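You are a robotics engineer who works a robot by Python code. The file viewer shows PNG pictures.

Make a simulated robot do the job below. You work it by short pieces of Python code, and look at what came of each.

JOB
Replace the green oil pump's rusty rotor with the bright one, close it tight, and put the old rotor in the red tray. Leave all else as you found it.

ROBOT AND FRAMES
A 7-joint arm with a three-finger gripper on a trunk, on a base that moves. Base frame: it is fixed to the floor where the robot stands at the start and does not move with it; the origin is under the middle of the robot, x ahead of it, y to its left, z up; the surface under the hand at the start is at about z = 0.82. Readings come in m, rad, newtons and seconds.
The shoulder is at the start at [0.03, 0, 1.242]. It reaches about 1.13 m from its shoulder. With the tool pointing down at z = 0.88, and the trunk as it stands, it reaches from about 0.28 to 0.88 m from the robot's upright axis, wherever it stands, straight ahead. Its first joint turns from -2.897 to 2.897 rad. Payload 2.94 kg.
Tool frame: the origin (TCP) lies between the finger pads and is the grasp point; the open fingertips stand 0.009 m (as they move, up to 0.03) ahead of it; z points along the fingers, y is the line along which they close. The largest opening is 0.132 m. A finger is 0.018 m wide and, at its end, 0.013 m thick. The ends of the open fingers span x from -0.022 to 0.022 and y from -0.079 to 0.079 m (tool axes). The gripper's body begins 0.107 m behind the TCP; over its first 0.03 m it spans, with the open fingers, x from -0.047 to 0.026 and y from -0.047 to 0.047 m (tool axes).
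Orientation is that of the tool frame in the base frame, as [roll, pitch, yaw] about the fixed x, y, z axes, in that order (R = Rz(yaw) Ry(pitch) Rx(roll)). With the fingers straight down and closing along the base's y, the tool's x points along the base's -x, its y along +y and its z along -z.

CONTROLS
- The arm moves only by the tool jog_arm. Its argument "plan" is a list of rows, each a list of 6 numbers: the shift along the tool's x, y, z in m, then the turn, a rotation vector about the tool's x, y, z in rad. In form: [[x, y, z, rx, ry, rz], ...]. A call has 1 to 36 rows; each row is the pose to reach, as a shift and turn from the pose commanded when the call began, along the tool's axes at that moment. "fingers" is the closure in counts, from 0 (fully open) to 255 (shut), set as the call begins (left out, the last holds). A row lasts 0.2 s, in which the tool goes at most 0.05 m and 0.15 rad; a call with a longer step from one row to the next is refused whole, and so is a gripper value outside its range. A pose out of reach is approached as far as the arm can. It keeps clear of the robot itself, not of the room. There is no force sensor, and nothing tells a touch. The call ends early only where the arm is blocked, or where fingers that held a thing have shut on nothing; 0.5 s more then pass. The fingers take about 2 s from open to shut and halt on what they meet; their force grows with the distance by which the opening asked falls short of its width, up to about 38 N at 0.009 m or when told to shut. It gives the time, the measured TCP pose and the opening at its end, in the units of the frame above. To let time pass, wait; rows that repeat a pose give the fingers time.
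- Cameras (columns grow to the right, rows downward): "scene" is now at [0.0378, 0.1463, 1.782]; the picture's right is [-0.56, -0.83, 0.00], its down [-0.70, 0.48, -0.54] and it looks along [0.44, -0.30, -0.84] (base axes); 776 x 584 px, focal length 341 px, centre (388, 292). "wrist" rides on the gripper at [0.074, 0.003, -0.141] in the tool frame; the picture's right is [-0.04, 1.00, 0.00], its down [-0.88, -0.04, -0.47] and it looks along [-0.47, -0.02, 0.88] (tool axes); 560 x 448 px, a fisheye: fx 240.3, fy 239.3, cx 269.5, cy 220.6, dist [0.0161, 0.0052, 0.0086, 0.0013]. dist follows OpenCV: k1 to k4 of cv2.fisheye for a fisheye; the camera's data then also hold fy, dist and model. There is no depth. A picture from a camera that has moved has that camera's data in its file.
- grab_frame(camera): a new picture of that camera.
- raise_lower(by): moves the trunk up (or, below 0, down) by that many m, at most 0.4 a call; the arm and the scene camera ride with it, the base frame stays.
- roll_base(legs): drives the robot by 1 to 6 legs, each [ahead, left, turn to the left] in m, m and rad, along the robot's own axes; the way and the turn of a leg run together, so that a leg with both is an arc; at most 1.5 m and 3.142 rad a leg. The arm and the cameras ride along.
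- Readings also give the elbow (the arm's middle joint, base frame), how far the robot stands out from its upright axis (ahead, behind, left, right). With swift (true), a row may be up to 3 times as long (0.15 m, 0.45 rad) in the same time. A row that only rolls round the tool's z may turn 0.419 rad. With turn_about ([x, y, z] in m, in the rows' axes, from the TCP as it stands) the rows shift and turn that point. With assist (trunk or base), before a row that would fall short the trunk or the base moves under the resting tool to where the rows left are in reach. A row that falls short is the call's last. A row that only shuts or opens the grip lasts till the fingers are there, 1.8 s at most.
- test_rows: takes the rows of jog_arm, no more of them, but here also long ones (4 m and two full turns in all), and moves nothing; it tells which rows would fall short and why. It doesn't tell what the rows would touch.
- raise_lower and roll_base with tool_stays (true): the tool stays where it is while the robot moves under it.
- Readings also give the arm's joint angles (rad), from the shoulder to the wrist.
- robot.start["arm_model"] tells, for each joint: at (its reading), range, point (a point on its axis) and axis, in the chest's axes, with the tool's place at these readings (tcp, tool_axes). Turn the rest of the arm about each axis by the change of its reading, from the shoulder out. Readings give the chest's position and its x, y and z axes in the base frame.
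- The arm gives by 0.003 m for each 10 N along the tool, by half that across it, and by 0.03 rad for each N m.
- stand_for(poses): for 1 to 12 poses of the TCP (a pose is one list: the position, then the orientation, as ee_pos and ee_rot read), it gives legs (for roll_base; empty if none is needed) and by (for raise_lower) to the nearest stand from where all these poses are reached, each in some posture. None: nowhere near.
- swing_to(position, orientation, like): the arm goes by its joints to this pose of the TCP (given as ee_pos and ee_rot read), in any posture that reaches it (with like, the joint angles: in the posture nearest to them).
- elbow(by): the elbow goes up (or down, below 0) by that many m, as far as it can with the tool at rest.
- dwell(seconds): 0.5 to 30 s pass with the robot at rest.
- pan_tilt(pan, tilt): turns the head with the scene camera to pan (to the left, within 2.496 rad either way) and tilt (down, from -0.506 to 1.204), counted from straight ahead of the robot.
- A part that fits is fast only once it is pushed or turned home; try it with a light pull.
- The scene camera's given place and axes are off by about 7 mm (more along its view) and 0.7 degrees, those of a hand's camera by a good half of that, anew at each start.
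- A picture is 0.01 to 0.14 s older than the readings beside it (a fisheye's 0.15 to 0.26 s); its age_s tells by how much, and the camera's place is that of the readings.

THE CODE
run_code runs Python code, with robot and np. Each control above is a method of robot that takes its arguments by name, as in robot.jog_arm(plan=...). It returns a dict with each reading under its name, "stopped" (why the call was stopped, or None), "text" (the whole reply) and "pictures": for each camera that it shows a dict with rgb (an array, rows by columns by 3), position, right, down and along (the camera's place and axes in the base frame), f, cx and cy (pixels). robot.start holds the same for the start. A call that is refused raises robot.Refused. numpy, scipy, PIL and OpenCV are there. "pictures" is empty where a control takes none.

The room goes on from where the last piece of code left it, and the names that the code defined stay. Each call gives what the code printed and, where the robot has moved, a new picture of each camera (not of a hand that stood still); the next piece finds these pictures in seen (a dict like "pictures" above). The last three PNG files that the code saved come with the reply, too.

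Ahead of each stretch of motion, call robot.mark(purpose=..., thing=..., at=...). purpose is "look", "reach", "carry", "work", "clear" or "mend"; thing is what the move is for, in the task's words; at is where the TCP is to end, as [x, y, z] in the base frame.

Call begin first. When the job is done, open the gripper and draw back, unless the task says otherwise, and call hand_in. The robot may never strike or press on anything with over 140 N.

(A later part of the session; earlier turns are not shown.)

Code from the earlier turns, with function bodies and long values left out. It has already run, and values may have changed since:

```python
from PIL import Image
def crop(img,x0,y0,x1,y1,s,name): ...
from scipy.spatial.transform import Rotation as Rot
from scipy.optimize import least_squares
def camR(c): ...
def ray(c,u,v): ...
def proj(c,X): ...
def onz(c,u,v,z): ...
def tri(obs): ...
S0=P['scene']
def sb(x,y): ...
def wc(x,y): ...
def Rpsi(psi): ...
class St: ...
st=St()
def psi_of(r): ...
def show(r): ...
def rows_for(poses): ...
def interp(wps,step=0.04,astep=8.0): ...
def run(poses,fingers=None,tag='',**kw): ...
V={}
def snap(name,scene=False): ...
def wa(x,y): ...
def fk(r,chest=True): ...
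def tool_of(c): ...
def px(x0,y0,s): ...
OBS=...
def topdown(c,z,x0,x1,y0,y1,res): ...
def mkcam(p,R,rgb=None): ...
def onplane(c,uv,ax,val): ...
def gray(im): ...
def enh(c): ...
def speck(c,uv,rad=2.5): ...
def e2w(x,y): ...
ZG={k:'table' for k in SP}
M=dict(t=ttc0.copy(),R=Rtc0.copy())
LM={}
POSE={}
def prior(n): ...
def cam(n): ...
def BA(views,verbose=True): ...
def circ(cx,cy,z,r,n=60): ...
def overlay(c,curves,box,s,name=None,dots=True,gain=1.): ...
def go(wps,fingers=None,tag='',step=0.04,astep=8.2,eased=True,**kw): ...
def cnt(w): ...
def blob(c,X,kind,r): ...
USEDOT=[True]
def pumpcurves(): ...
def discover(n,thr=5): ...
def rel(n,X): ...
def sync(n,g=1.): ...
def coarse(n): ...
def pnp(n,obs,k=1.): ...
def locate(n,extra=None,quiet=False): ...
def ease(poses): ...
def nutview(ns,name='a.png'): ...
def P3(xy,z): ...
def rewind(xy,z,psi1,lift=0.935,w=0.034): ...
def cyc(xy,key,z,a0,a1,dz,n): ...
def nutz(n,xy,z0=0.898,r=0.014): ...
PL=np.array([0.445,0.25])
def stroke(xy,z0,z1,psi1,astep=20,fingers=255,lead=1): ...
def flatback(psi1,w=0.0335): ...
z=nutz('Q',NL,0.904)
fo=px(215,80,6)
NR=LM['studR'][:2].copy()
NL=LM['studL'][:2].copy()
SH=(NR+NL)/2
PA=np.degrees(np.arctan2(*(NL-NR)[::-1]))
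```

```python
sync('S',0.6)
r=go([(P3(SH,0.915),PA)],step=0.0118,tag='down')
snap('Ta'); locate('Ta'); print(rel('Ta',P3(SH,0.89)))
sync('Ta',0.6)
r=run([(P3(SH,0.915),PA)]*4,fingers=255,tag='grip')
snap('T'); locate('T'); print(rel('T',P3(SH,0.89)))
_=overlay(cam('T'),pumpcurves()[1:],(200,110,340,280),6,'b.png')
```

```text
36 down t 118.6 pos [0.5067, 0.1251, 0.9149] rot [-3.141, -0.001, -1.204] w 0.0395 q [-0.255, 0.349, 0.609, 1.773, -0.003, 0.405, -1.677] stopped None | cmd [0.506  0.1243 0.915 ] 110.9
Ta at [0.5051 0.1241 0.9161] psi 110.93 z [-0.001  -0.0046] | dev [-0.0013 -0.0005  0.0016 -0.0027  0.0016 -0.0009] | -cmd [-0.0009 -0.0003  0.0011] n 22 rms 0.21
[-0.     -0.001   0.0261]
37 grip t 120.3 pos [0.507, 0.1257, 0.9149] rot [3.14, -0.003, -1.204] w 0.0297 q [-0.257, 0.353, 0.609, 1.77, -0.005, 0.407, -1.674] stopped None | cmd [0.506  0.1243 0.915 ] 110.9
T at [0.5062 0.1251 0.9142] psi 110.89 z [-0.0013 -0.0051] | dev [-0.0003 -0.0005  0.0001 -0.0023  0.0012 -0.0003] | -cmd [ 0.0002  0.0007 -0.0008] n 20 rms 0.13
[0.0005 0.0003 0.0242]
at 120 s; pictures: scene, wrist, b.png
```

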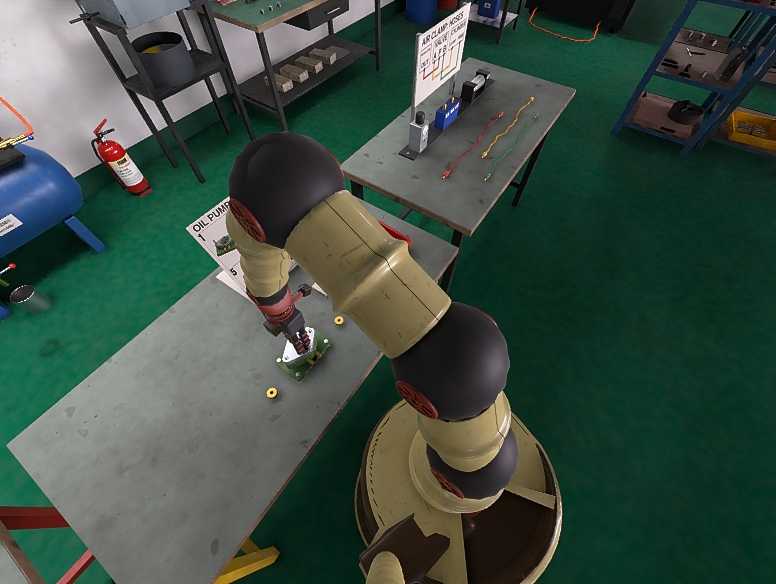

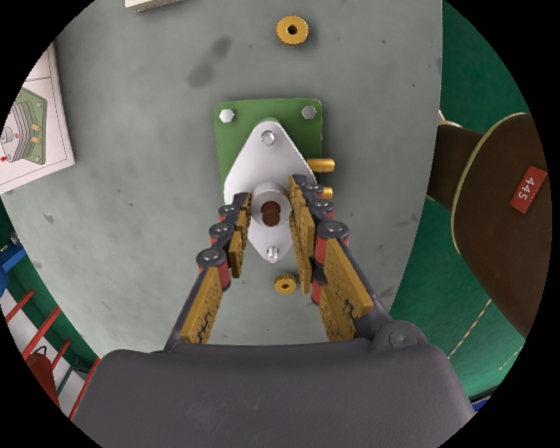

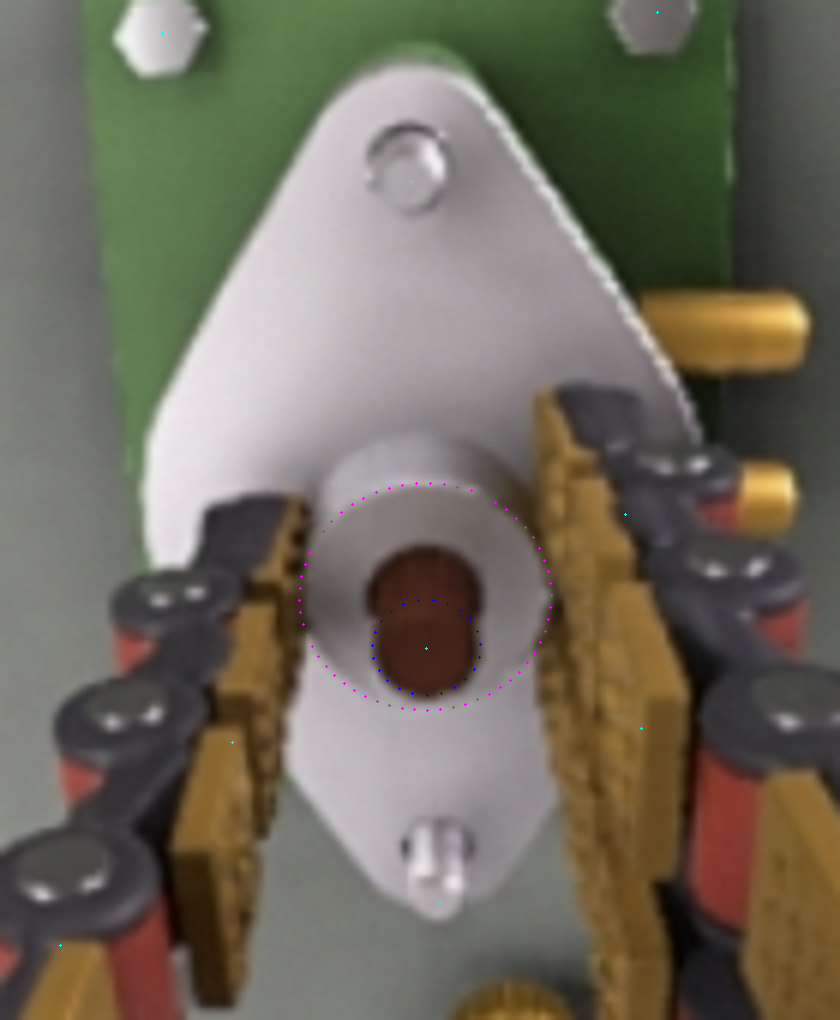

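```python
PC=np.array([0.625,0.14]); USEDOT[0]=False
robot.mark(purpose='carry',thing="the pump's cover, to the bench",at=[*PC,0.865])
sync('T',0.5)
r=go([(P3(SH,0.927),PA,0.004),(P3(SH,0.978),PA,0.009)],tag='liftcover')
snap('U',True); locate('U')
_=overlay(cam('U'),pumpcurves()[1:],(200,90,340,280),5,'b.png')
crop(V['U_s']['rgb'],255,290,355,405,8,'c.png')
```

```text
38 liftcover t 122.9 pos [0.5073, 0.1231, 0.9766] rot [3.14, -0.003, -1.204] w 0.0297 q [-0.255, 0.246, 0.559, 1.813, -0.005, 0.518, -1.677] stopped None | cmd [0.506  0.1243 0.978 ] 110.9
U at [0.506  0.1228 0.9764] psi 110.91 z [-0.0027 -0.0057] | dev [-0.0008 -0.0005 -0.0001 -0.0032  0.0014 -0.0011] | -cmd [-0.0001 -0.0016 -0.0016] n 21 rms 0.19
at 123 s; pictures: scene, wrist, b.png, c.png
```

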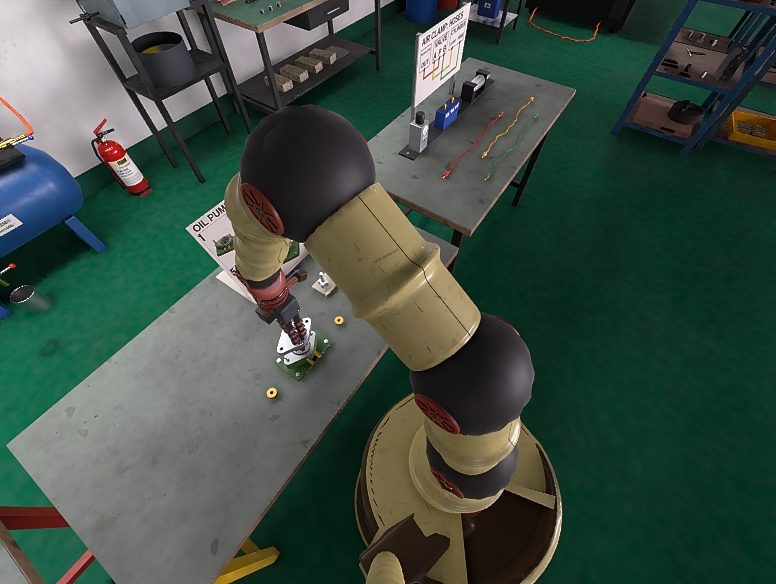

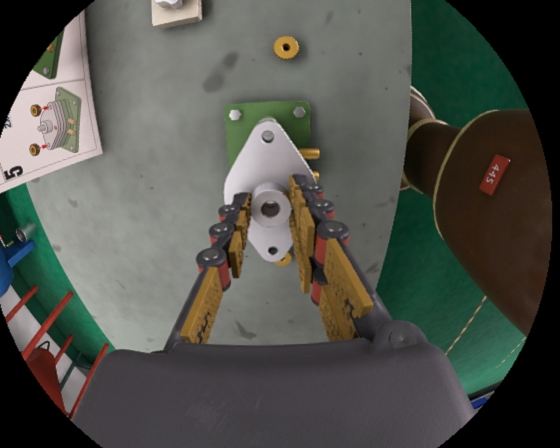

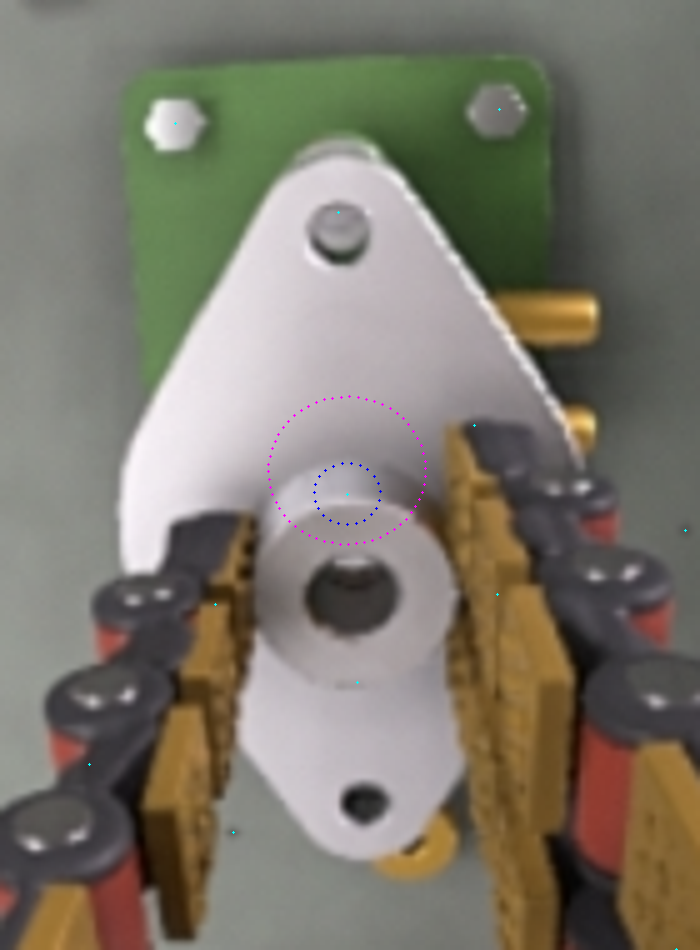

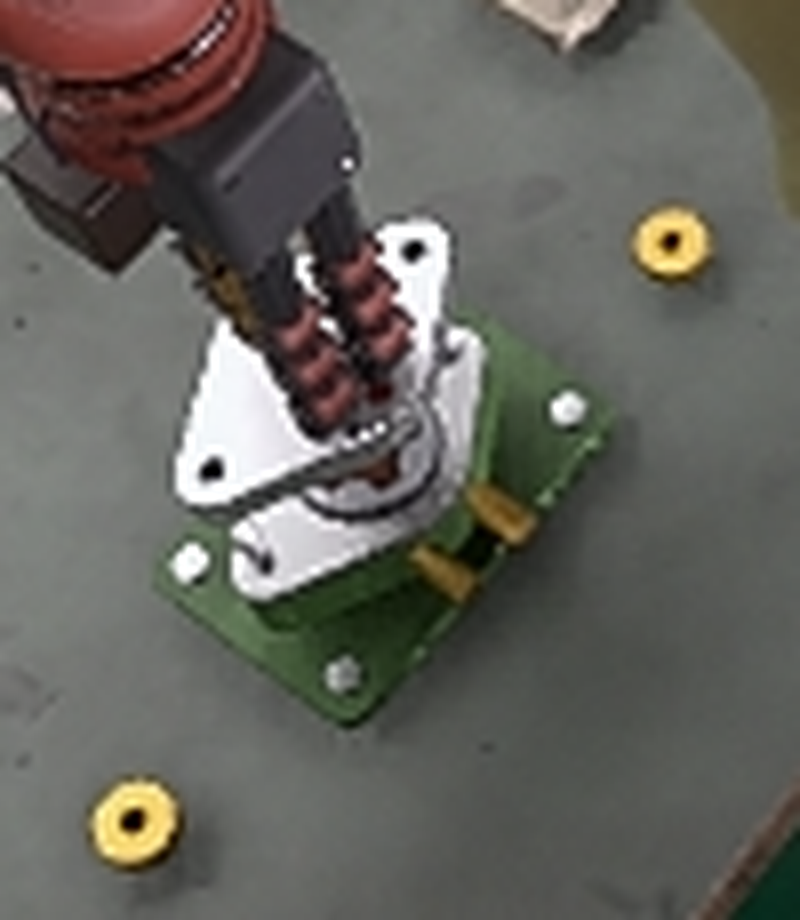

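```python
def outline(z,c0=None,ang=None,e=0.003,R=0.038,r=0.012):
    from scipy.spatial import ConvexHull
    c0=SH if c0 is None else c0; a=np.radians(PA if ang is None else ang); u=np.array([np.cos(a),np.sin(a)])
    X=np.vstack([circ(*(c0-u*e),z,R,90),circ(*(c0+u*0.049),z,r,40),circ(*(c0-u*0.049),z,r,40)]); h=X[ConvexHull(X[:,:2]).vertices]
    out=[]
    for p,q in zip(h,np.roll(h,-1,0)):
        n=max(1,int(np.linalg.norm(q-p)/0.002)); out+=[p+(q-p)*i/n for i in range(n)]
    return np.array(out)
cv=[outline(0.8805),outline(0.8565),outline(0.827)]
_=overlay(cam('0'),cv,(440,150,535,225),11,'a.png');_=overlay(cam('R'),cv,(160,0,310,130),7,'b.png');_=overlay(cam('M'),cv,(155,270,275,355),8,'c.png')
```

```text
at 123 s; pictures: a.png, b.png, c.png
```

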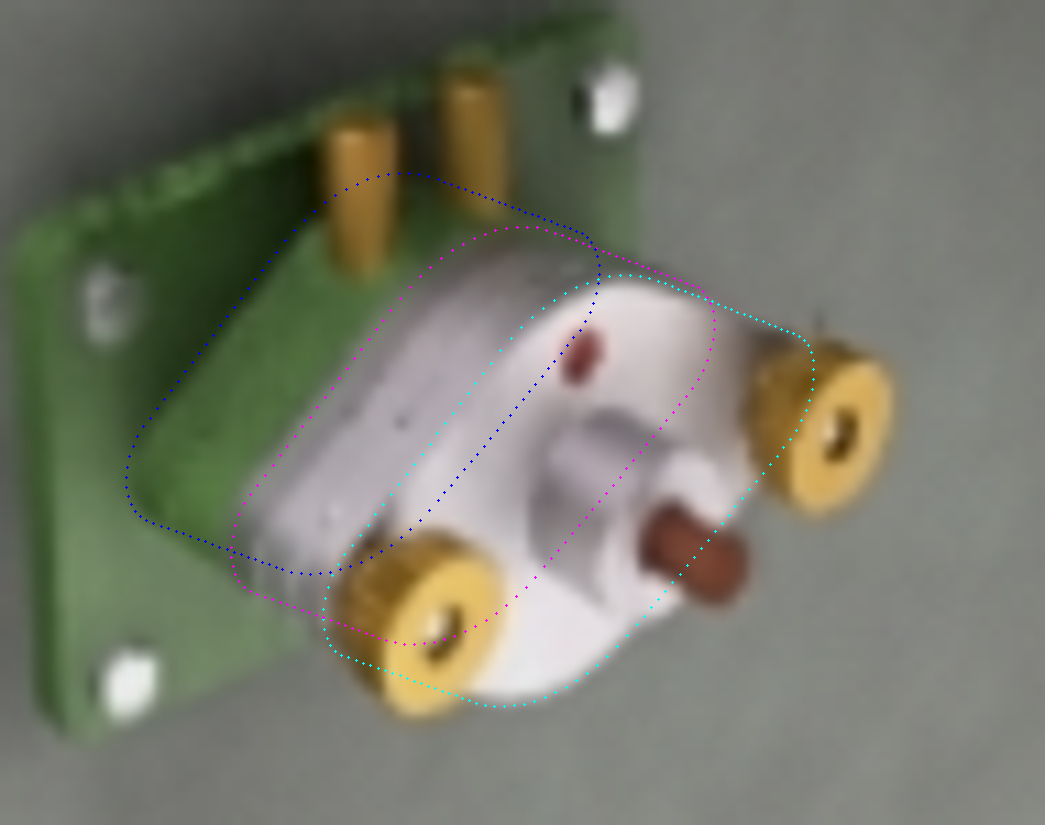

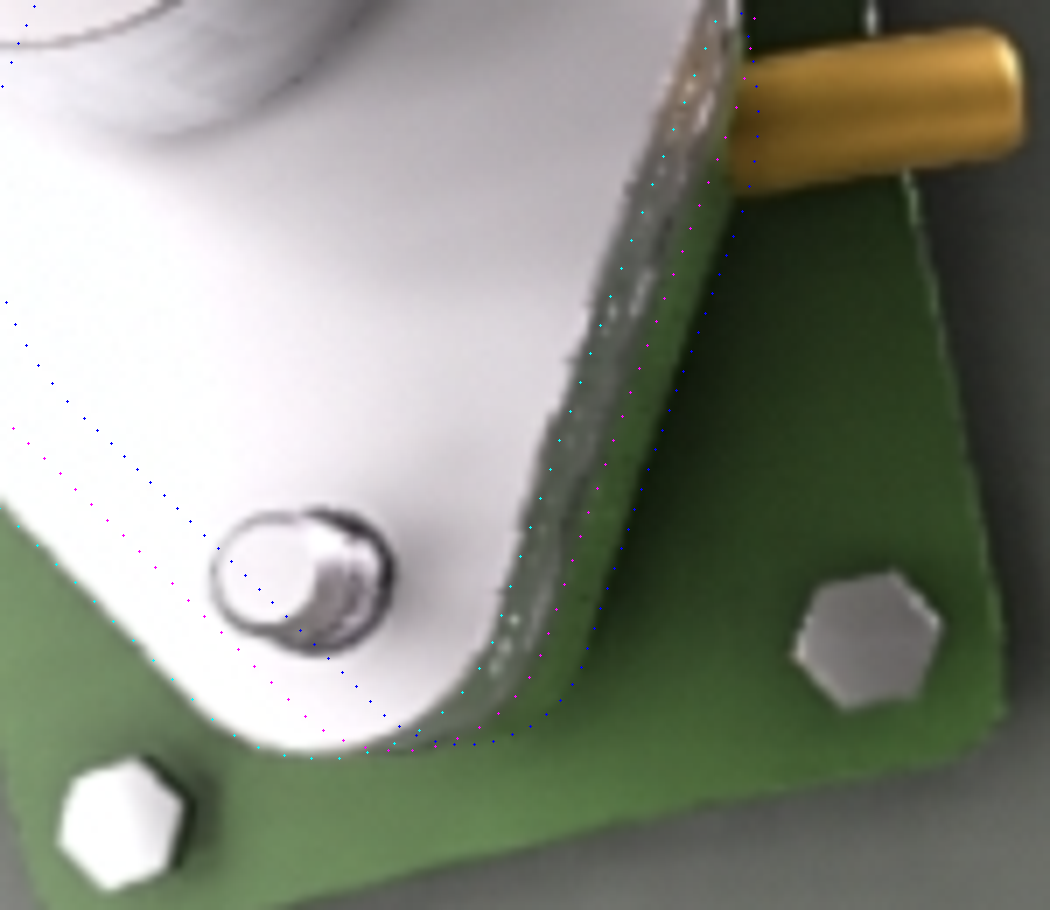

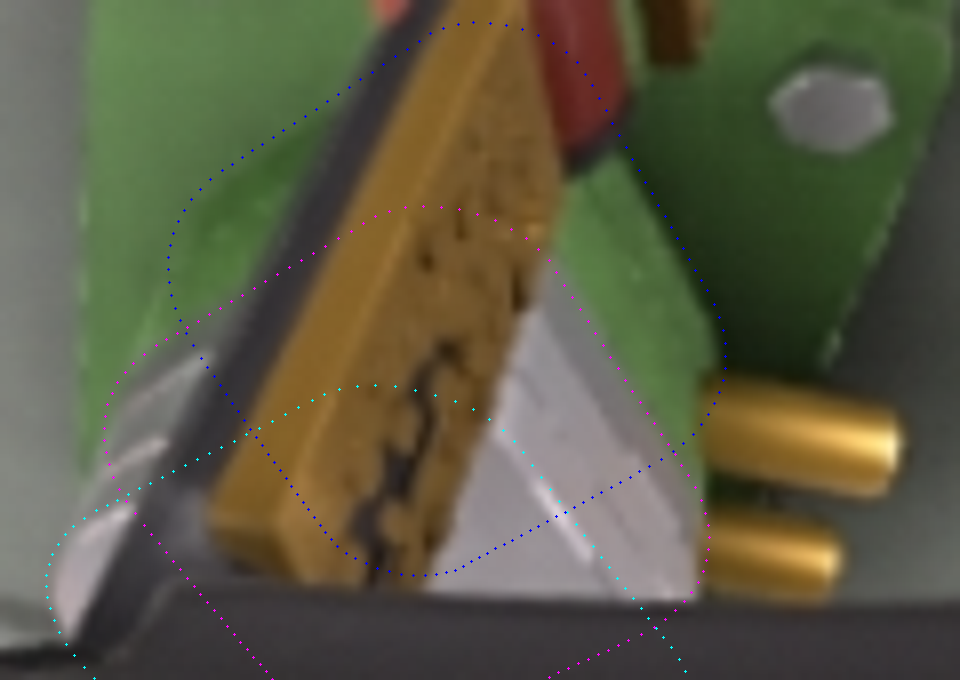

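```python
PC=np.array([0.615,0.165])
robot.mark(purpose='carry',thing="the pump's cover, to the bench",at=[*PC,0.876])
r=go([(P3(SH+[0.004,0.001],0.99),PA,0.015),(P3(PC-[0.012,0.004],0.985),PA,0.035),(P3(PC,0.95),PA),(P3(PC,0.888),PA,0.03)],tag='carrycover')
snap('W',True); locate('W')
_=overlay(cam('W'),[outline(0.8565,R=0.037,r=0.011),np.array([LM[k] for k in LM])],(320,110,460,280),6,'b.png')
crop(V['W_s']['rgb'],235,290,355,405,8,'c.png')
```

```text
39 carrycover t 125.3 pos [0.6149, 0.1633, 0.8859] rot [3.14, -0.001, -1.204] w 0.0297 q [-0.274, 0.606, 0.517, 1.459, -0.003, 0.555, -1.66] stopped None | cmd [0.615 0.165 0.888] 110.9
W at [0.6147 0.1644 0.8865] psi 110.92 z [-0.0011 -0.0046] | dev [-0.0003  0.0008  0.0007 -0.002  -0.0003 -0.0001] | -cmd [-0.0003 -0.0006 -0.0015] n 13 rms 0.25
at 125 s; pictures: scene, wrist, b.png, c.png
```

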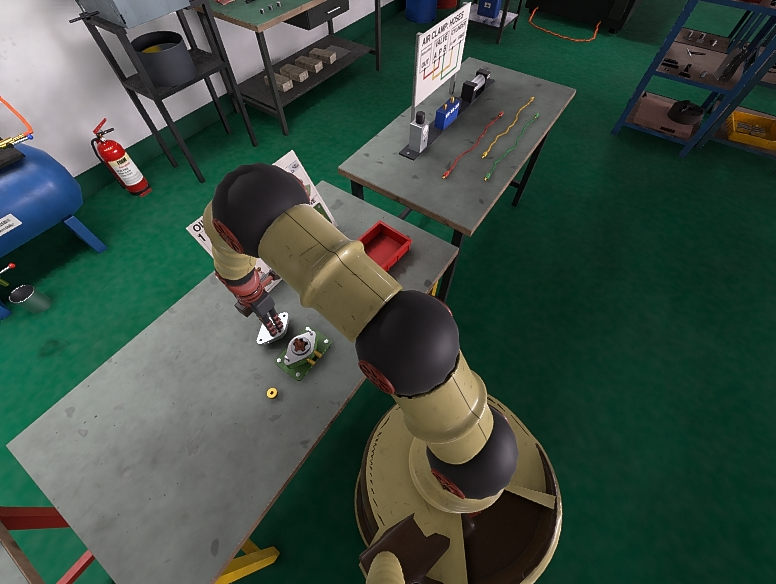

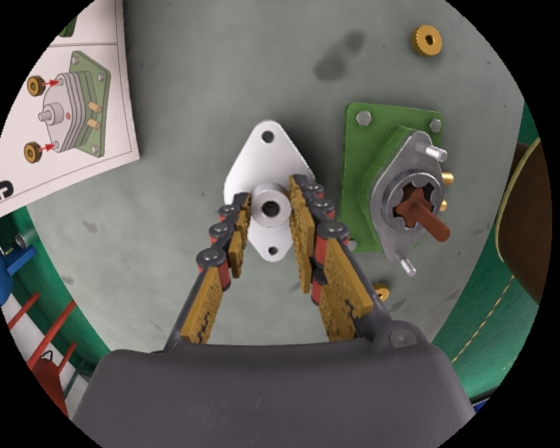

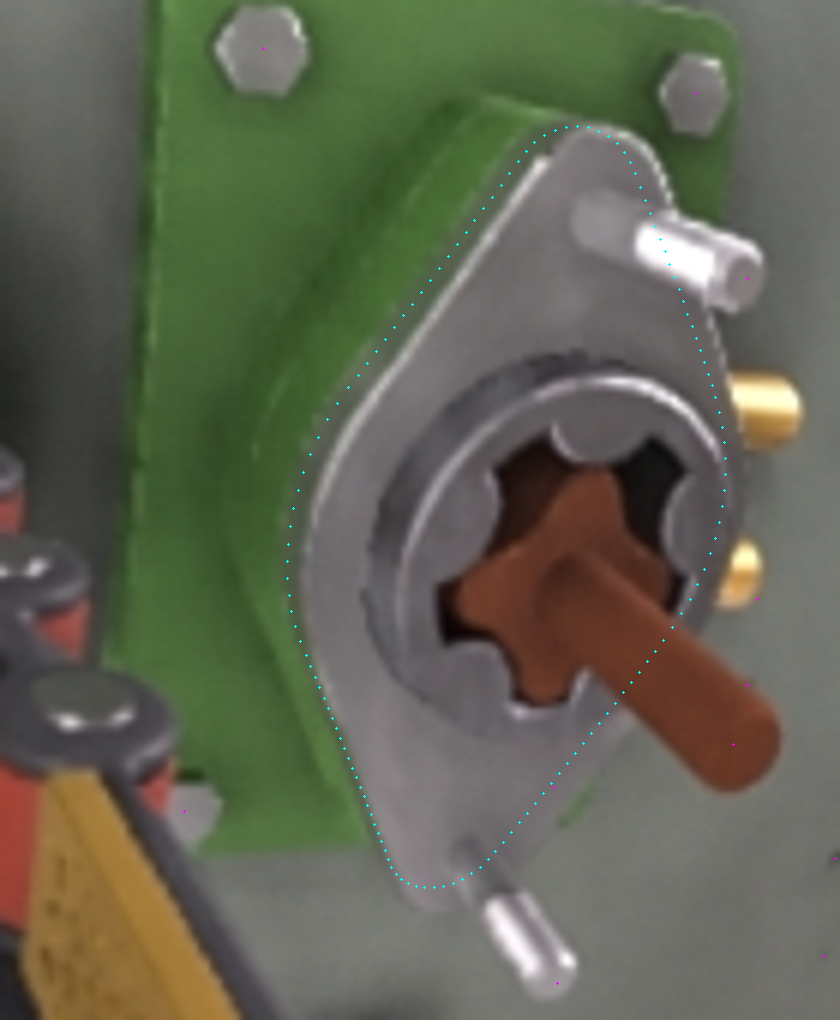

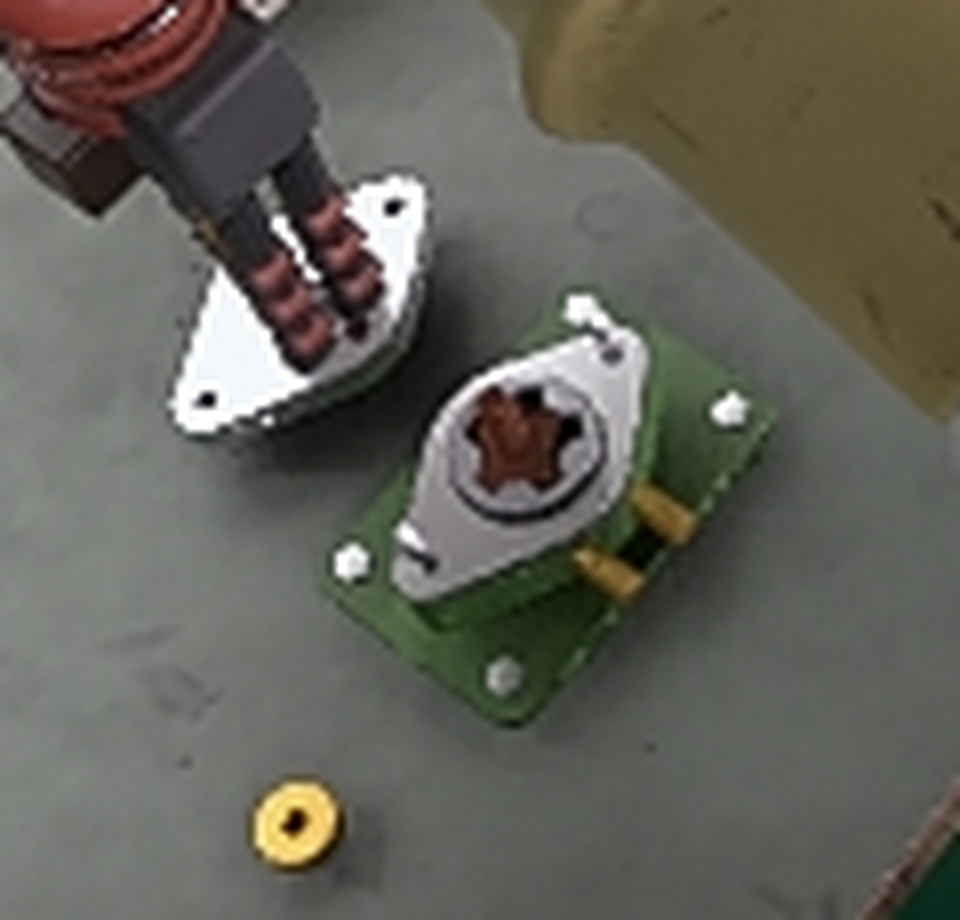

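```python
def zaxis(c,uv,xy):
    o,d=ray(c,*uv); t=(np.array(xy)-o[:2])@d[:2]/(d[:2]@d[:2]); X=o+t*d; return X[2],np.linalg.norm(X[:2]-xy)
fw=px(320,110,6)
ex=dict(studR=fw(744,276),studL=fw(556,980),shaft=fw(737,748),bFR=fw(263,50),bNR=fw(696,95))
for k,uv in ex.items(): OBS[k]['W']=uv
locate('W',ex)
print(zaxis(cam('W'),fw(603,220),NR),zaxis(cam('W'),fw(472,865),NL),zaxis(cam('W'),fw(578,597),SH))
_=overlay(cam('W'),[np.vstack([outline(0.8605,R=0.0365,r=0.011),circ(*NR,0.8605,0.004,20),circ(*NL,0.8605,0.004,20)]),circ(*(SH+(NR-NL)/0.098*0.0032),0.8705,0.029)],(360,115,460,280),7,'b.png',gain=1.3)
```

```text
W at [0.6147 0.1643 0.8865] psi 110.92 z [-0.0011 -0.0046] | dev [-0.0003  0.0008  0.0007 -0.002  -0.0003 -0.0001] | -cmd [-0.0003 -0.0007 -0.0015] n 18 rms 0.29
(np.float64(0.8638680015383958), np.float64(3.1206367890828985e-05)) (np.float64(0.8653689828316153), np.float64(0.00023301653840623732)) (np.float64(0.8735966917030293), np.float64(0.0002394575410522095))
at 125 s; pictures: b.png
```

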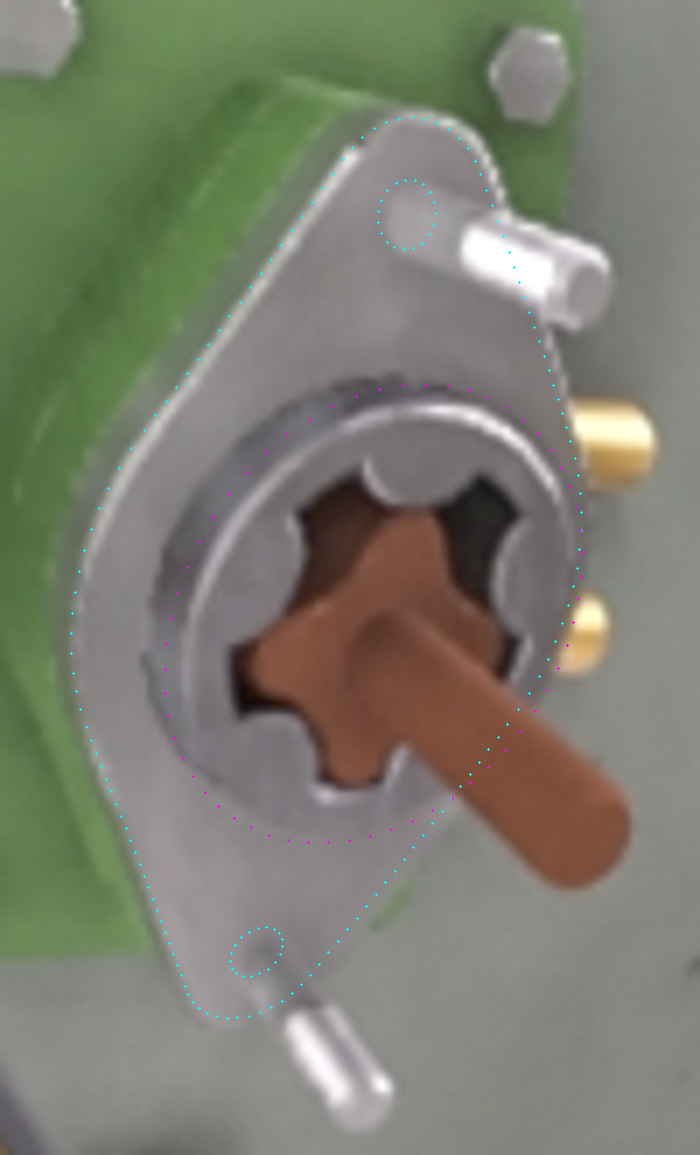

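```python
r=go([(P3(PC,0.8700),PA,0.006)],tag='setcover')
snap('X'); locate('X')
robot.mark(purpose='clear',thing="the pump's cover",at=[*PC,0.895])
r=run([(st.p.copy(),st.psi),(P3(PC,0.895),PA)],fingers=cnt(0.039),tag='release')
robot.mark(purpose='reach',thing="the rusty rotor",at=[*SH,0.914])
r=go([(P3(PC-[0.008,0.003],0.955),PA),(P3(SH+[0.02,0.008],0.968),PA),(P3(SH,0.957),PA)],tag='toOld')
snap('Y',True); locate('Y'); print(rel('Y',P3(SH,0.9)))
_=overlay(cam('Y'),[np.array([LM[k] for k in LM])],(130,110,330,250),5,'b.png')
def td(n,z,c0,h=0.035,res=0.0001): return topdown(cam(n),z,c0[0]-h,c0[0]+h,c0[1]-h,c0[1]+h,res)[:int(round(2*h/res)),:int(round(2*h/res))].copy()
Image.fromarray(np.hstack([td('Y',0.873,SH),td('W',0.873,SH)])).save('a.png')
```

```text
40 setcover t 126.5 pos [0.6153, 0.165, 0.8691] rot [3.14, -0.003, -1.204] w 0.0297 q [-0.276, 0.632, 0.525, 1.445, -0.003, 0.532, -1.656] stopped None | cmd [0.615 0.165 0.87 ] 110.9
X at [0.6152 0.1656 0.8691] psi 110.95 z [ 0.0003 -0.0025] | dev [ 0. -0.  0. -0.  0.  0.] | -cmd [ 0.0002  0.0006 -0.0009] n 8 rms 0.56
41 release t 128.3 pos [0.6141, 0.1651, 0.8976] rot [3.14, -0.003, -1.204] w 0.0387 q [-0.276, 0.586, 0.513, 1.468, -0.005, 0.571, -1.656] stopped None | cmd [0.615 0.165 0.895] 110.9
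42 toOld t 130.6 pos [0.5063, 0.1242, 0.9568] rot [3.138, -0.005, -1.207] w 0.0387 q [-0.255, 0.271, 0.59, 1.791, -0.005, 0.487, -1.676] stopped None | cmd [0.506  0.1243 0.957 ] 110.9
Y at [0.5055 0.1232 0.9567] psi 110.91 z [-0.0036 -0.0061] | dev [-0.0013 -0.0009 -0.     -0.001   0.0013  0.0009] | -cmd [-0.0006 -0.0012 -0.0003] n 18 rms 0.17
[-0.0011 -0.0013  0.0567]
at 131 s; pictures: scene, wrist, b.png, a.png
```

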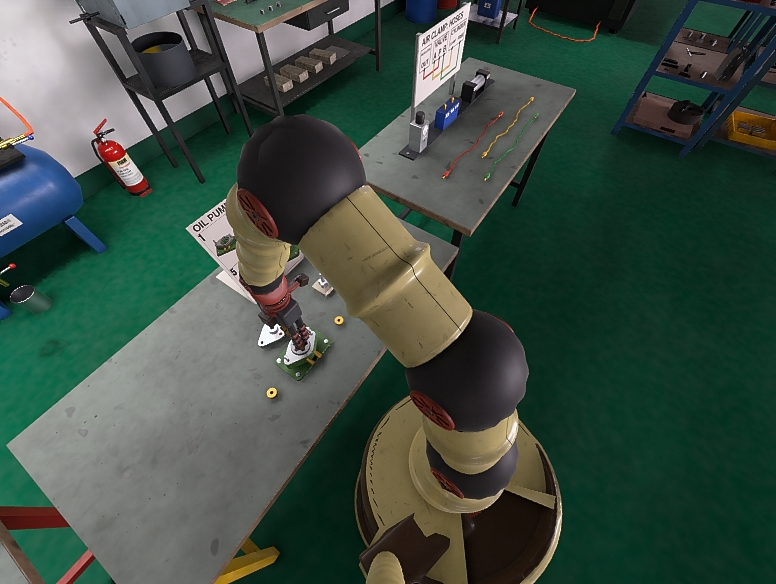

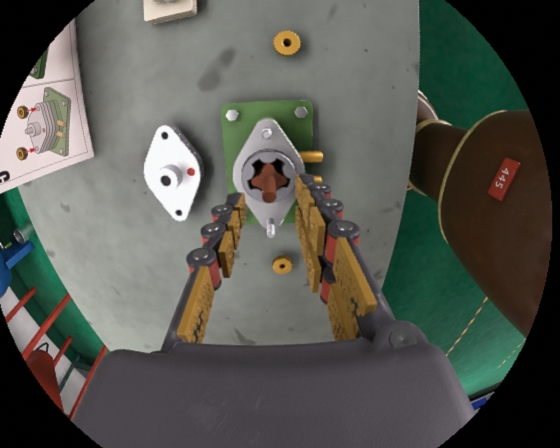

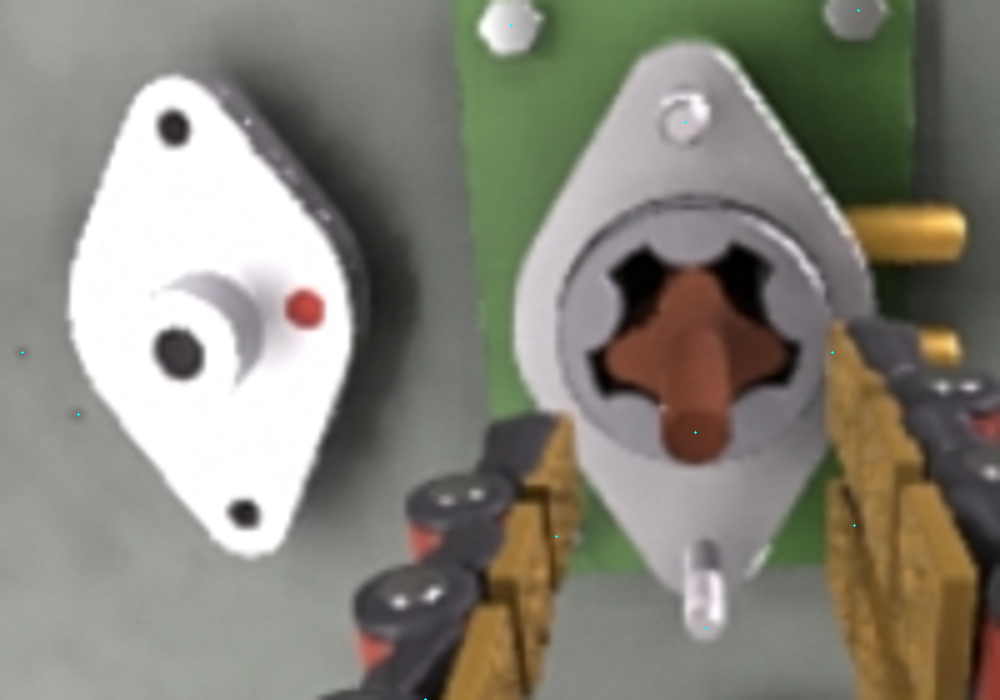

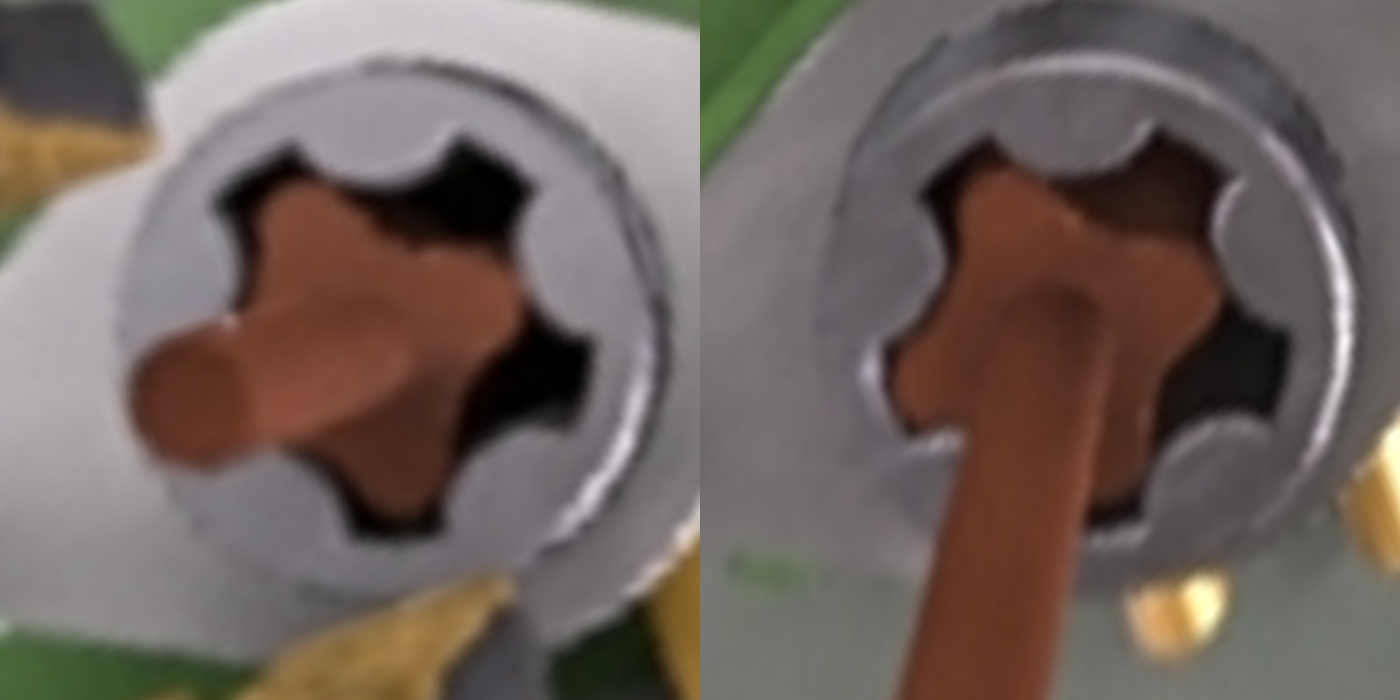

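```python
r=go([(P3(SH,0.914),PA)],step=0.0115,fingers=cnt(0.022),tag='down')
snap('Za'); locate('Za'); print(rel('Za',P3(SH,0.89)))
sync('Za',0.6)
r=run([(P3(SH,0.914),PA)]*2,fingers=255,tag='grip')
snap('Z'); locate('Z'); print(rel('Z',P3(SH,0.89)))
Image.fromarray(np.hstack([overlay(cam(n),[circ(*SH,0.9114,0.006,24)],(225,145,320,240),7) for n in('Za','Z')])).save('b.png')
Image.fromarray(np.hstack([td('Za',0.873,SH),td('Z',0.873,SH)])).save('a.png')
```

```text
43 down t 131.8 pos [0.5062, 0.1233, 0.9134] rot [3.14, -0.003, -1.207] w 0.0224 q [-0.255, 0.342, 0.628, 1.758, -0.003, 0.41, -1.679] stopped None | cmd [0.506  0.1243 0.914 ] 110.9
Za at [0.5064 0.1231 0.9135] psi 110.87 z [-0.0009 -0.0025] | dev [-0.  0.  0.  0.  0.  0.] | -cmd [ 0.0004 -0.0012 -0.0005] n 17 rms 0.42
[-0.0013 -0.0001  0.0235]
44 grip t 133.2 pos [0.5066, 0.1255, 0.9124] rot [3.141, -0.004, -1.207] w 0.0105 q [-0.257, 0.342, 0.628, 1.758, -0.007, 0.408, -1.672] stopped None | cmd [0.506  0.1243 0.914 ] 110.9
Z at [0.5065 0.1245 0.9131] psi 110.95 z [-0.0009 -0.0053] | dev [-0.0001 -0.0008  0.0005 -0.0014  0.0008  0.0009] | -cmd [ 0.0005  0.0002 -0.0009] n 18 rms 0.14
[-0.0001  0.0005  0.0231]
at 133 s; pictures: scene, wrist, b.png, a.png
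```

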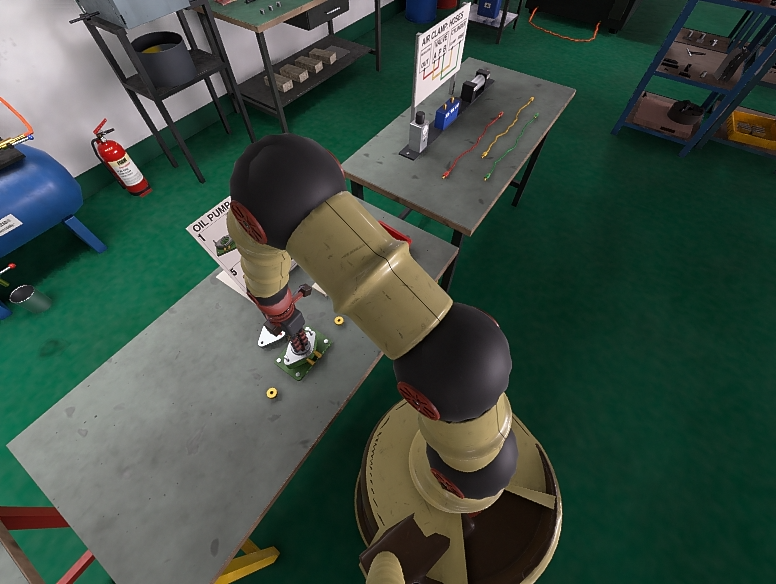

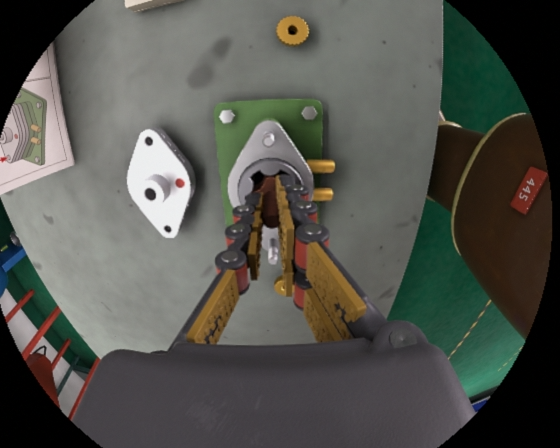

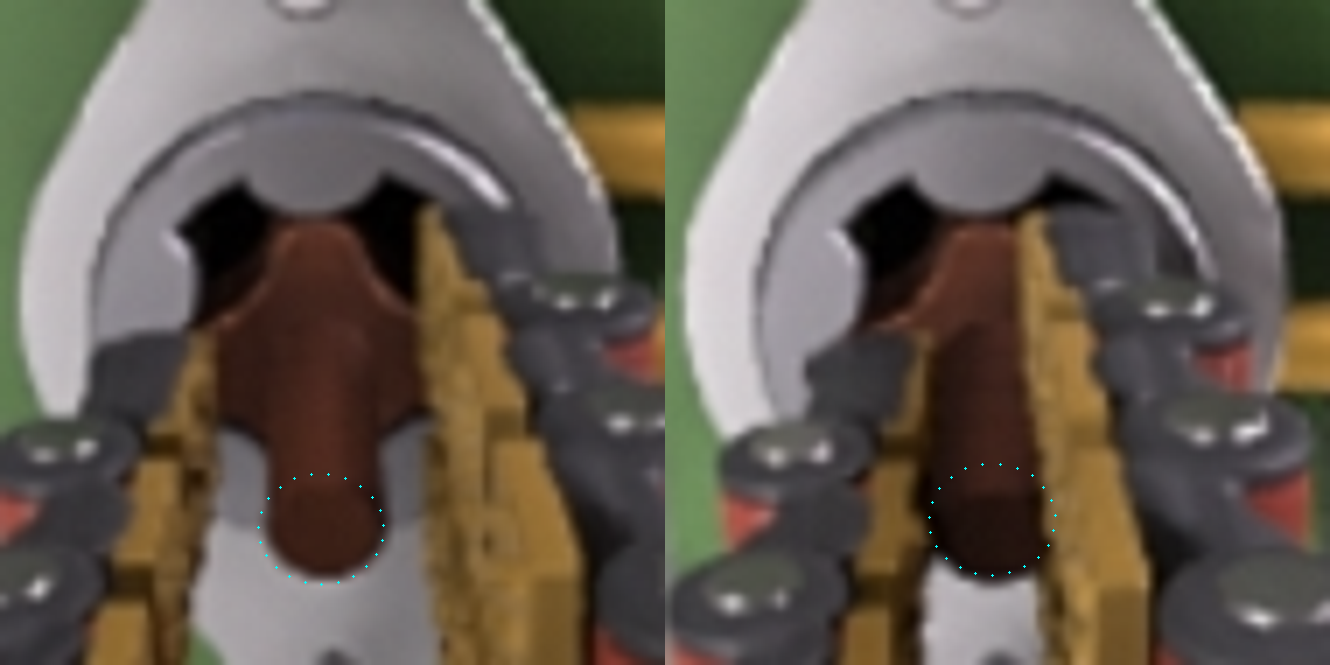

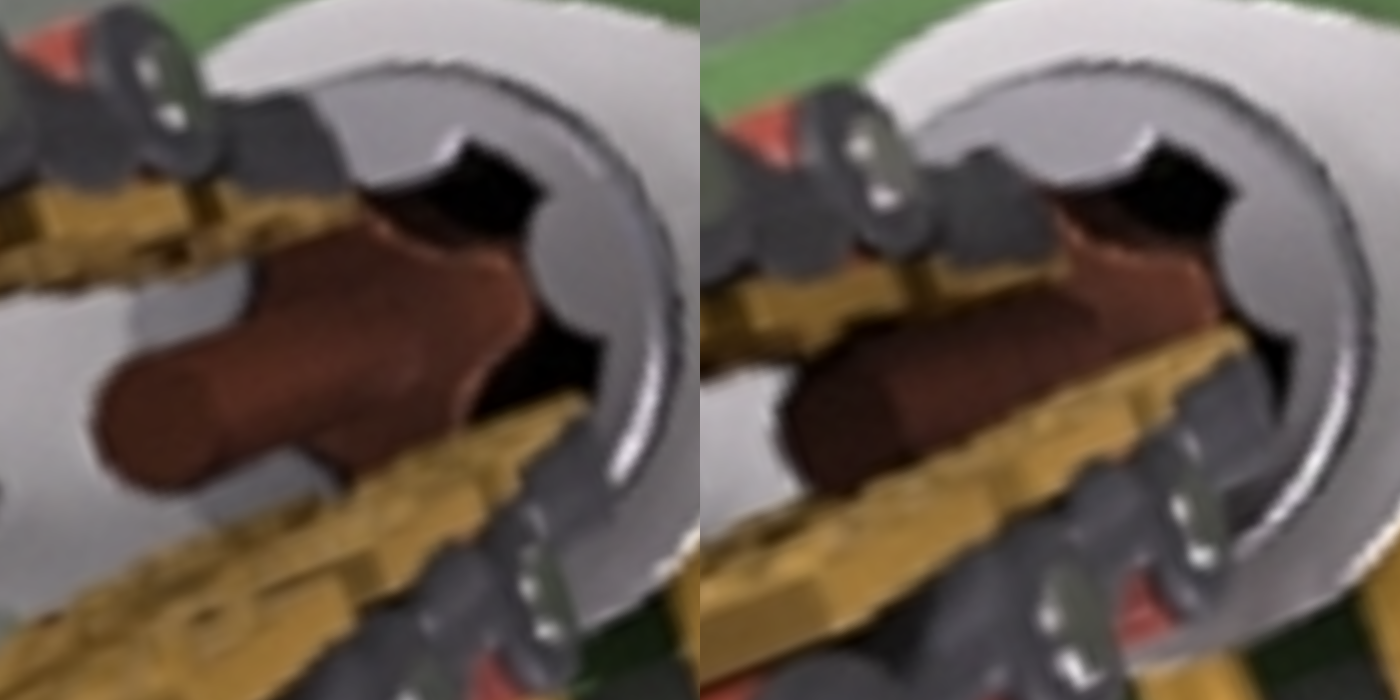

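```python
def pnp(n,obs,k=1.):
    p0,R0=prior(n); ks=list(obs); X=np.array([LM[q] for q in ks]);U=np.array([obs[q] for q in ks]); w=np.array([0.2 if ZG.get(q)=='table' else 0.4 for q in ks])
    def f(x,det=False):
        p=p0+x[:3];R=Rot.from_rotvec(x[3:]).as_matrix()@R0
        e=proj(mkcam(p+R@M['t'],R@M['R']),X)-U
        if det: return p,R,dict(zip(ks,e))
        return np.concatenate([x[:3]/0.0015/k,x[3:5]/0.003/k,x[5:]/0.03,(e/w[:,None]).ravel()])
    x0=np.r_[POSE[n][0]-p0,Rot.from_matrix(POSE[n][1]@R0.T).as_rotvec()]
    s=least_squares(lambda d:f(x0+d),np.zeros(6),x_scale=0.001,loss='soft_l1',f_scale=1.5); return (*f(x0+s.x,True),x0+s.x)
locate('X');locate('Za')
for nm,o in {'c1':[(cam('0'),214,268),(S0,411,239)],'c2':[(cam('0'),324,240),(S0,377,277)],'c3':[(cam('0'),338,303),(S0,342,254)],'c4':[(cam('0'),244,323),(S0,379,220)]}.items(): print(nm,*tri(o),onz(*o[0],0.868))
robot.mark(purpose='carry',thing="the rusty rotor, to the red tray",at=[0.69,-0.26,0.9])
r=go([(P3(SH+[0,0.0002],0.926),PA,0.004),(P3(SH+[0,0.0008],0.956),PA,0.0075),(P3(SH+[0,0.001],0.995),PA,0.02)],tag='liftold')
snap('AA',True); locate('AA')
Image.fromarray(np.hstack([overlay(cam(n),[circ(*(SH+(NR-NL)/0.098*0.0038),0.873,0.027)],(225,135,320,240),7) for n in('Z','AA')])).save('b.png')
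crop(V['AA_s']['rgb'],245,290,355,405,8,'c.png')
```

```text
X at [0.6155 0.1652 0.8696] psi 110.94 z [-0.0016 -0.0048] | dev [ 0.0003 -0.0004  0.0005 -0.0023  0.0018 -0.0001] | -cmd [ 0.0005  0.0002 -0.0004] n 12 rms 0.19
Za at [0.5067 0.1239 0.9143] psi 110.92 z [-0.0035 -0.0043] | dev [ 0.0003  0.0007  0.0008 -0.0019  0.0026  0.0009] | -cmd [ 0.0007 -0.0005  0.0003] n 19 rms 0.2
c1 [ 0.6586 -0.3789  0.85  ] [0.0055, 0.0055] [ 0.6374 -0.3696  0.868 ]
c2 [ 0.5923 -0.1888  0.8578] [0.0021, 0.0021] [ 0.5881 -0.1912  0.868 ]
c3 [ 0.7441 -0.1442  0.8562] [0.0037, 0.0037] [ 0.7358 -0.1492  0.868 ]
c4 [ 0.8029 -0.3372  0.8549] [0.0001, 0.0001] [ 0.7859 -0.3344  0.868 ]
45 liftold t 136.3 pos [0.5077, 0.1274, 0.9959] rot [3.139, -0.002, -1.207] w 0.0098 q [-0.258, 0.213, 0.559, 1.806, -0.003, 0.56, -1.674] stopped None | cmd [0.506  0.1253 0.995 ] 110.9
AA at [0.5069 0.1263 0.9951] psi 110.93 z [-0.0033 -0.0052] | dev [-0.0012 -0.0007 -0.0004 -0.0026  0.0012  0.0011] | -cmd [0.0008 0.001  0.0001] n 18 rms 0.19
at 136 s; pictures: scene, wrist, b.png, c.png
```

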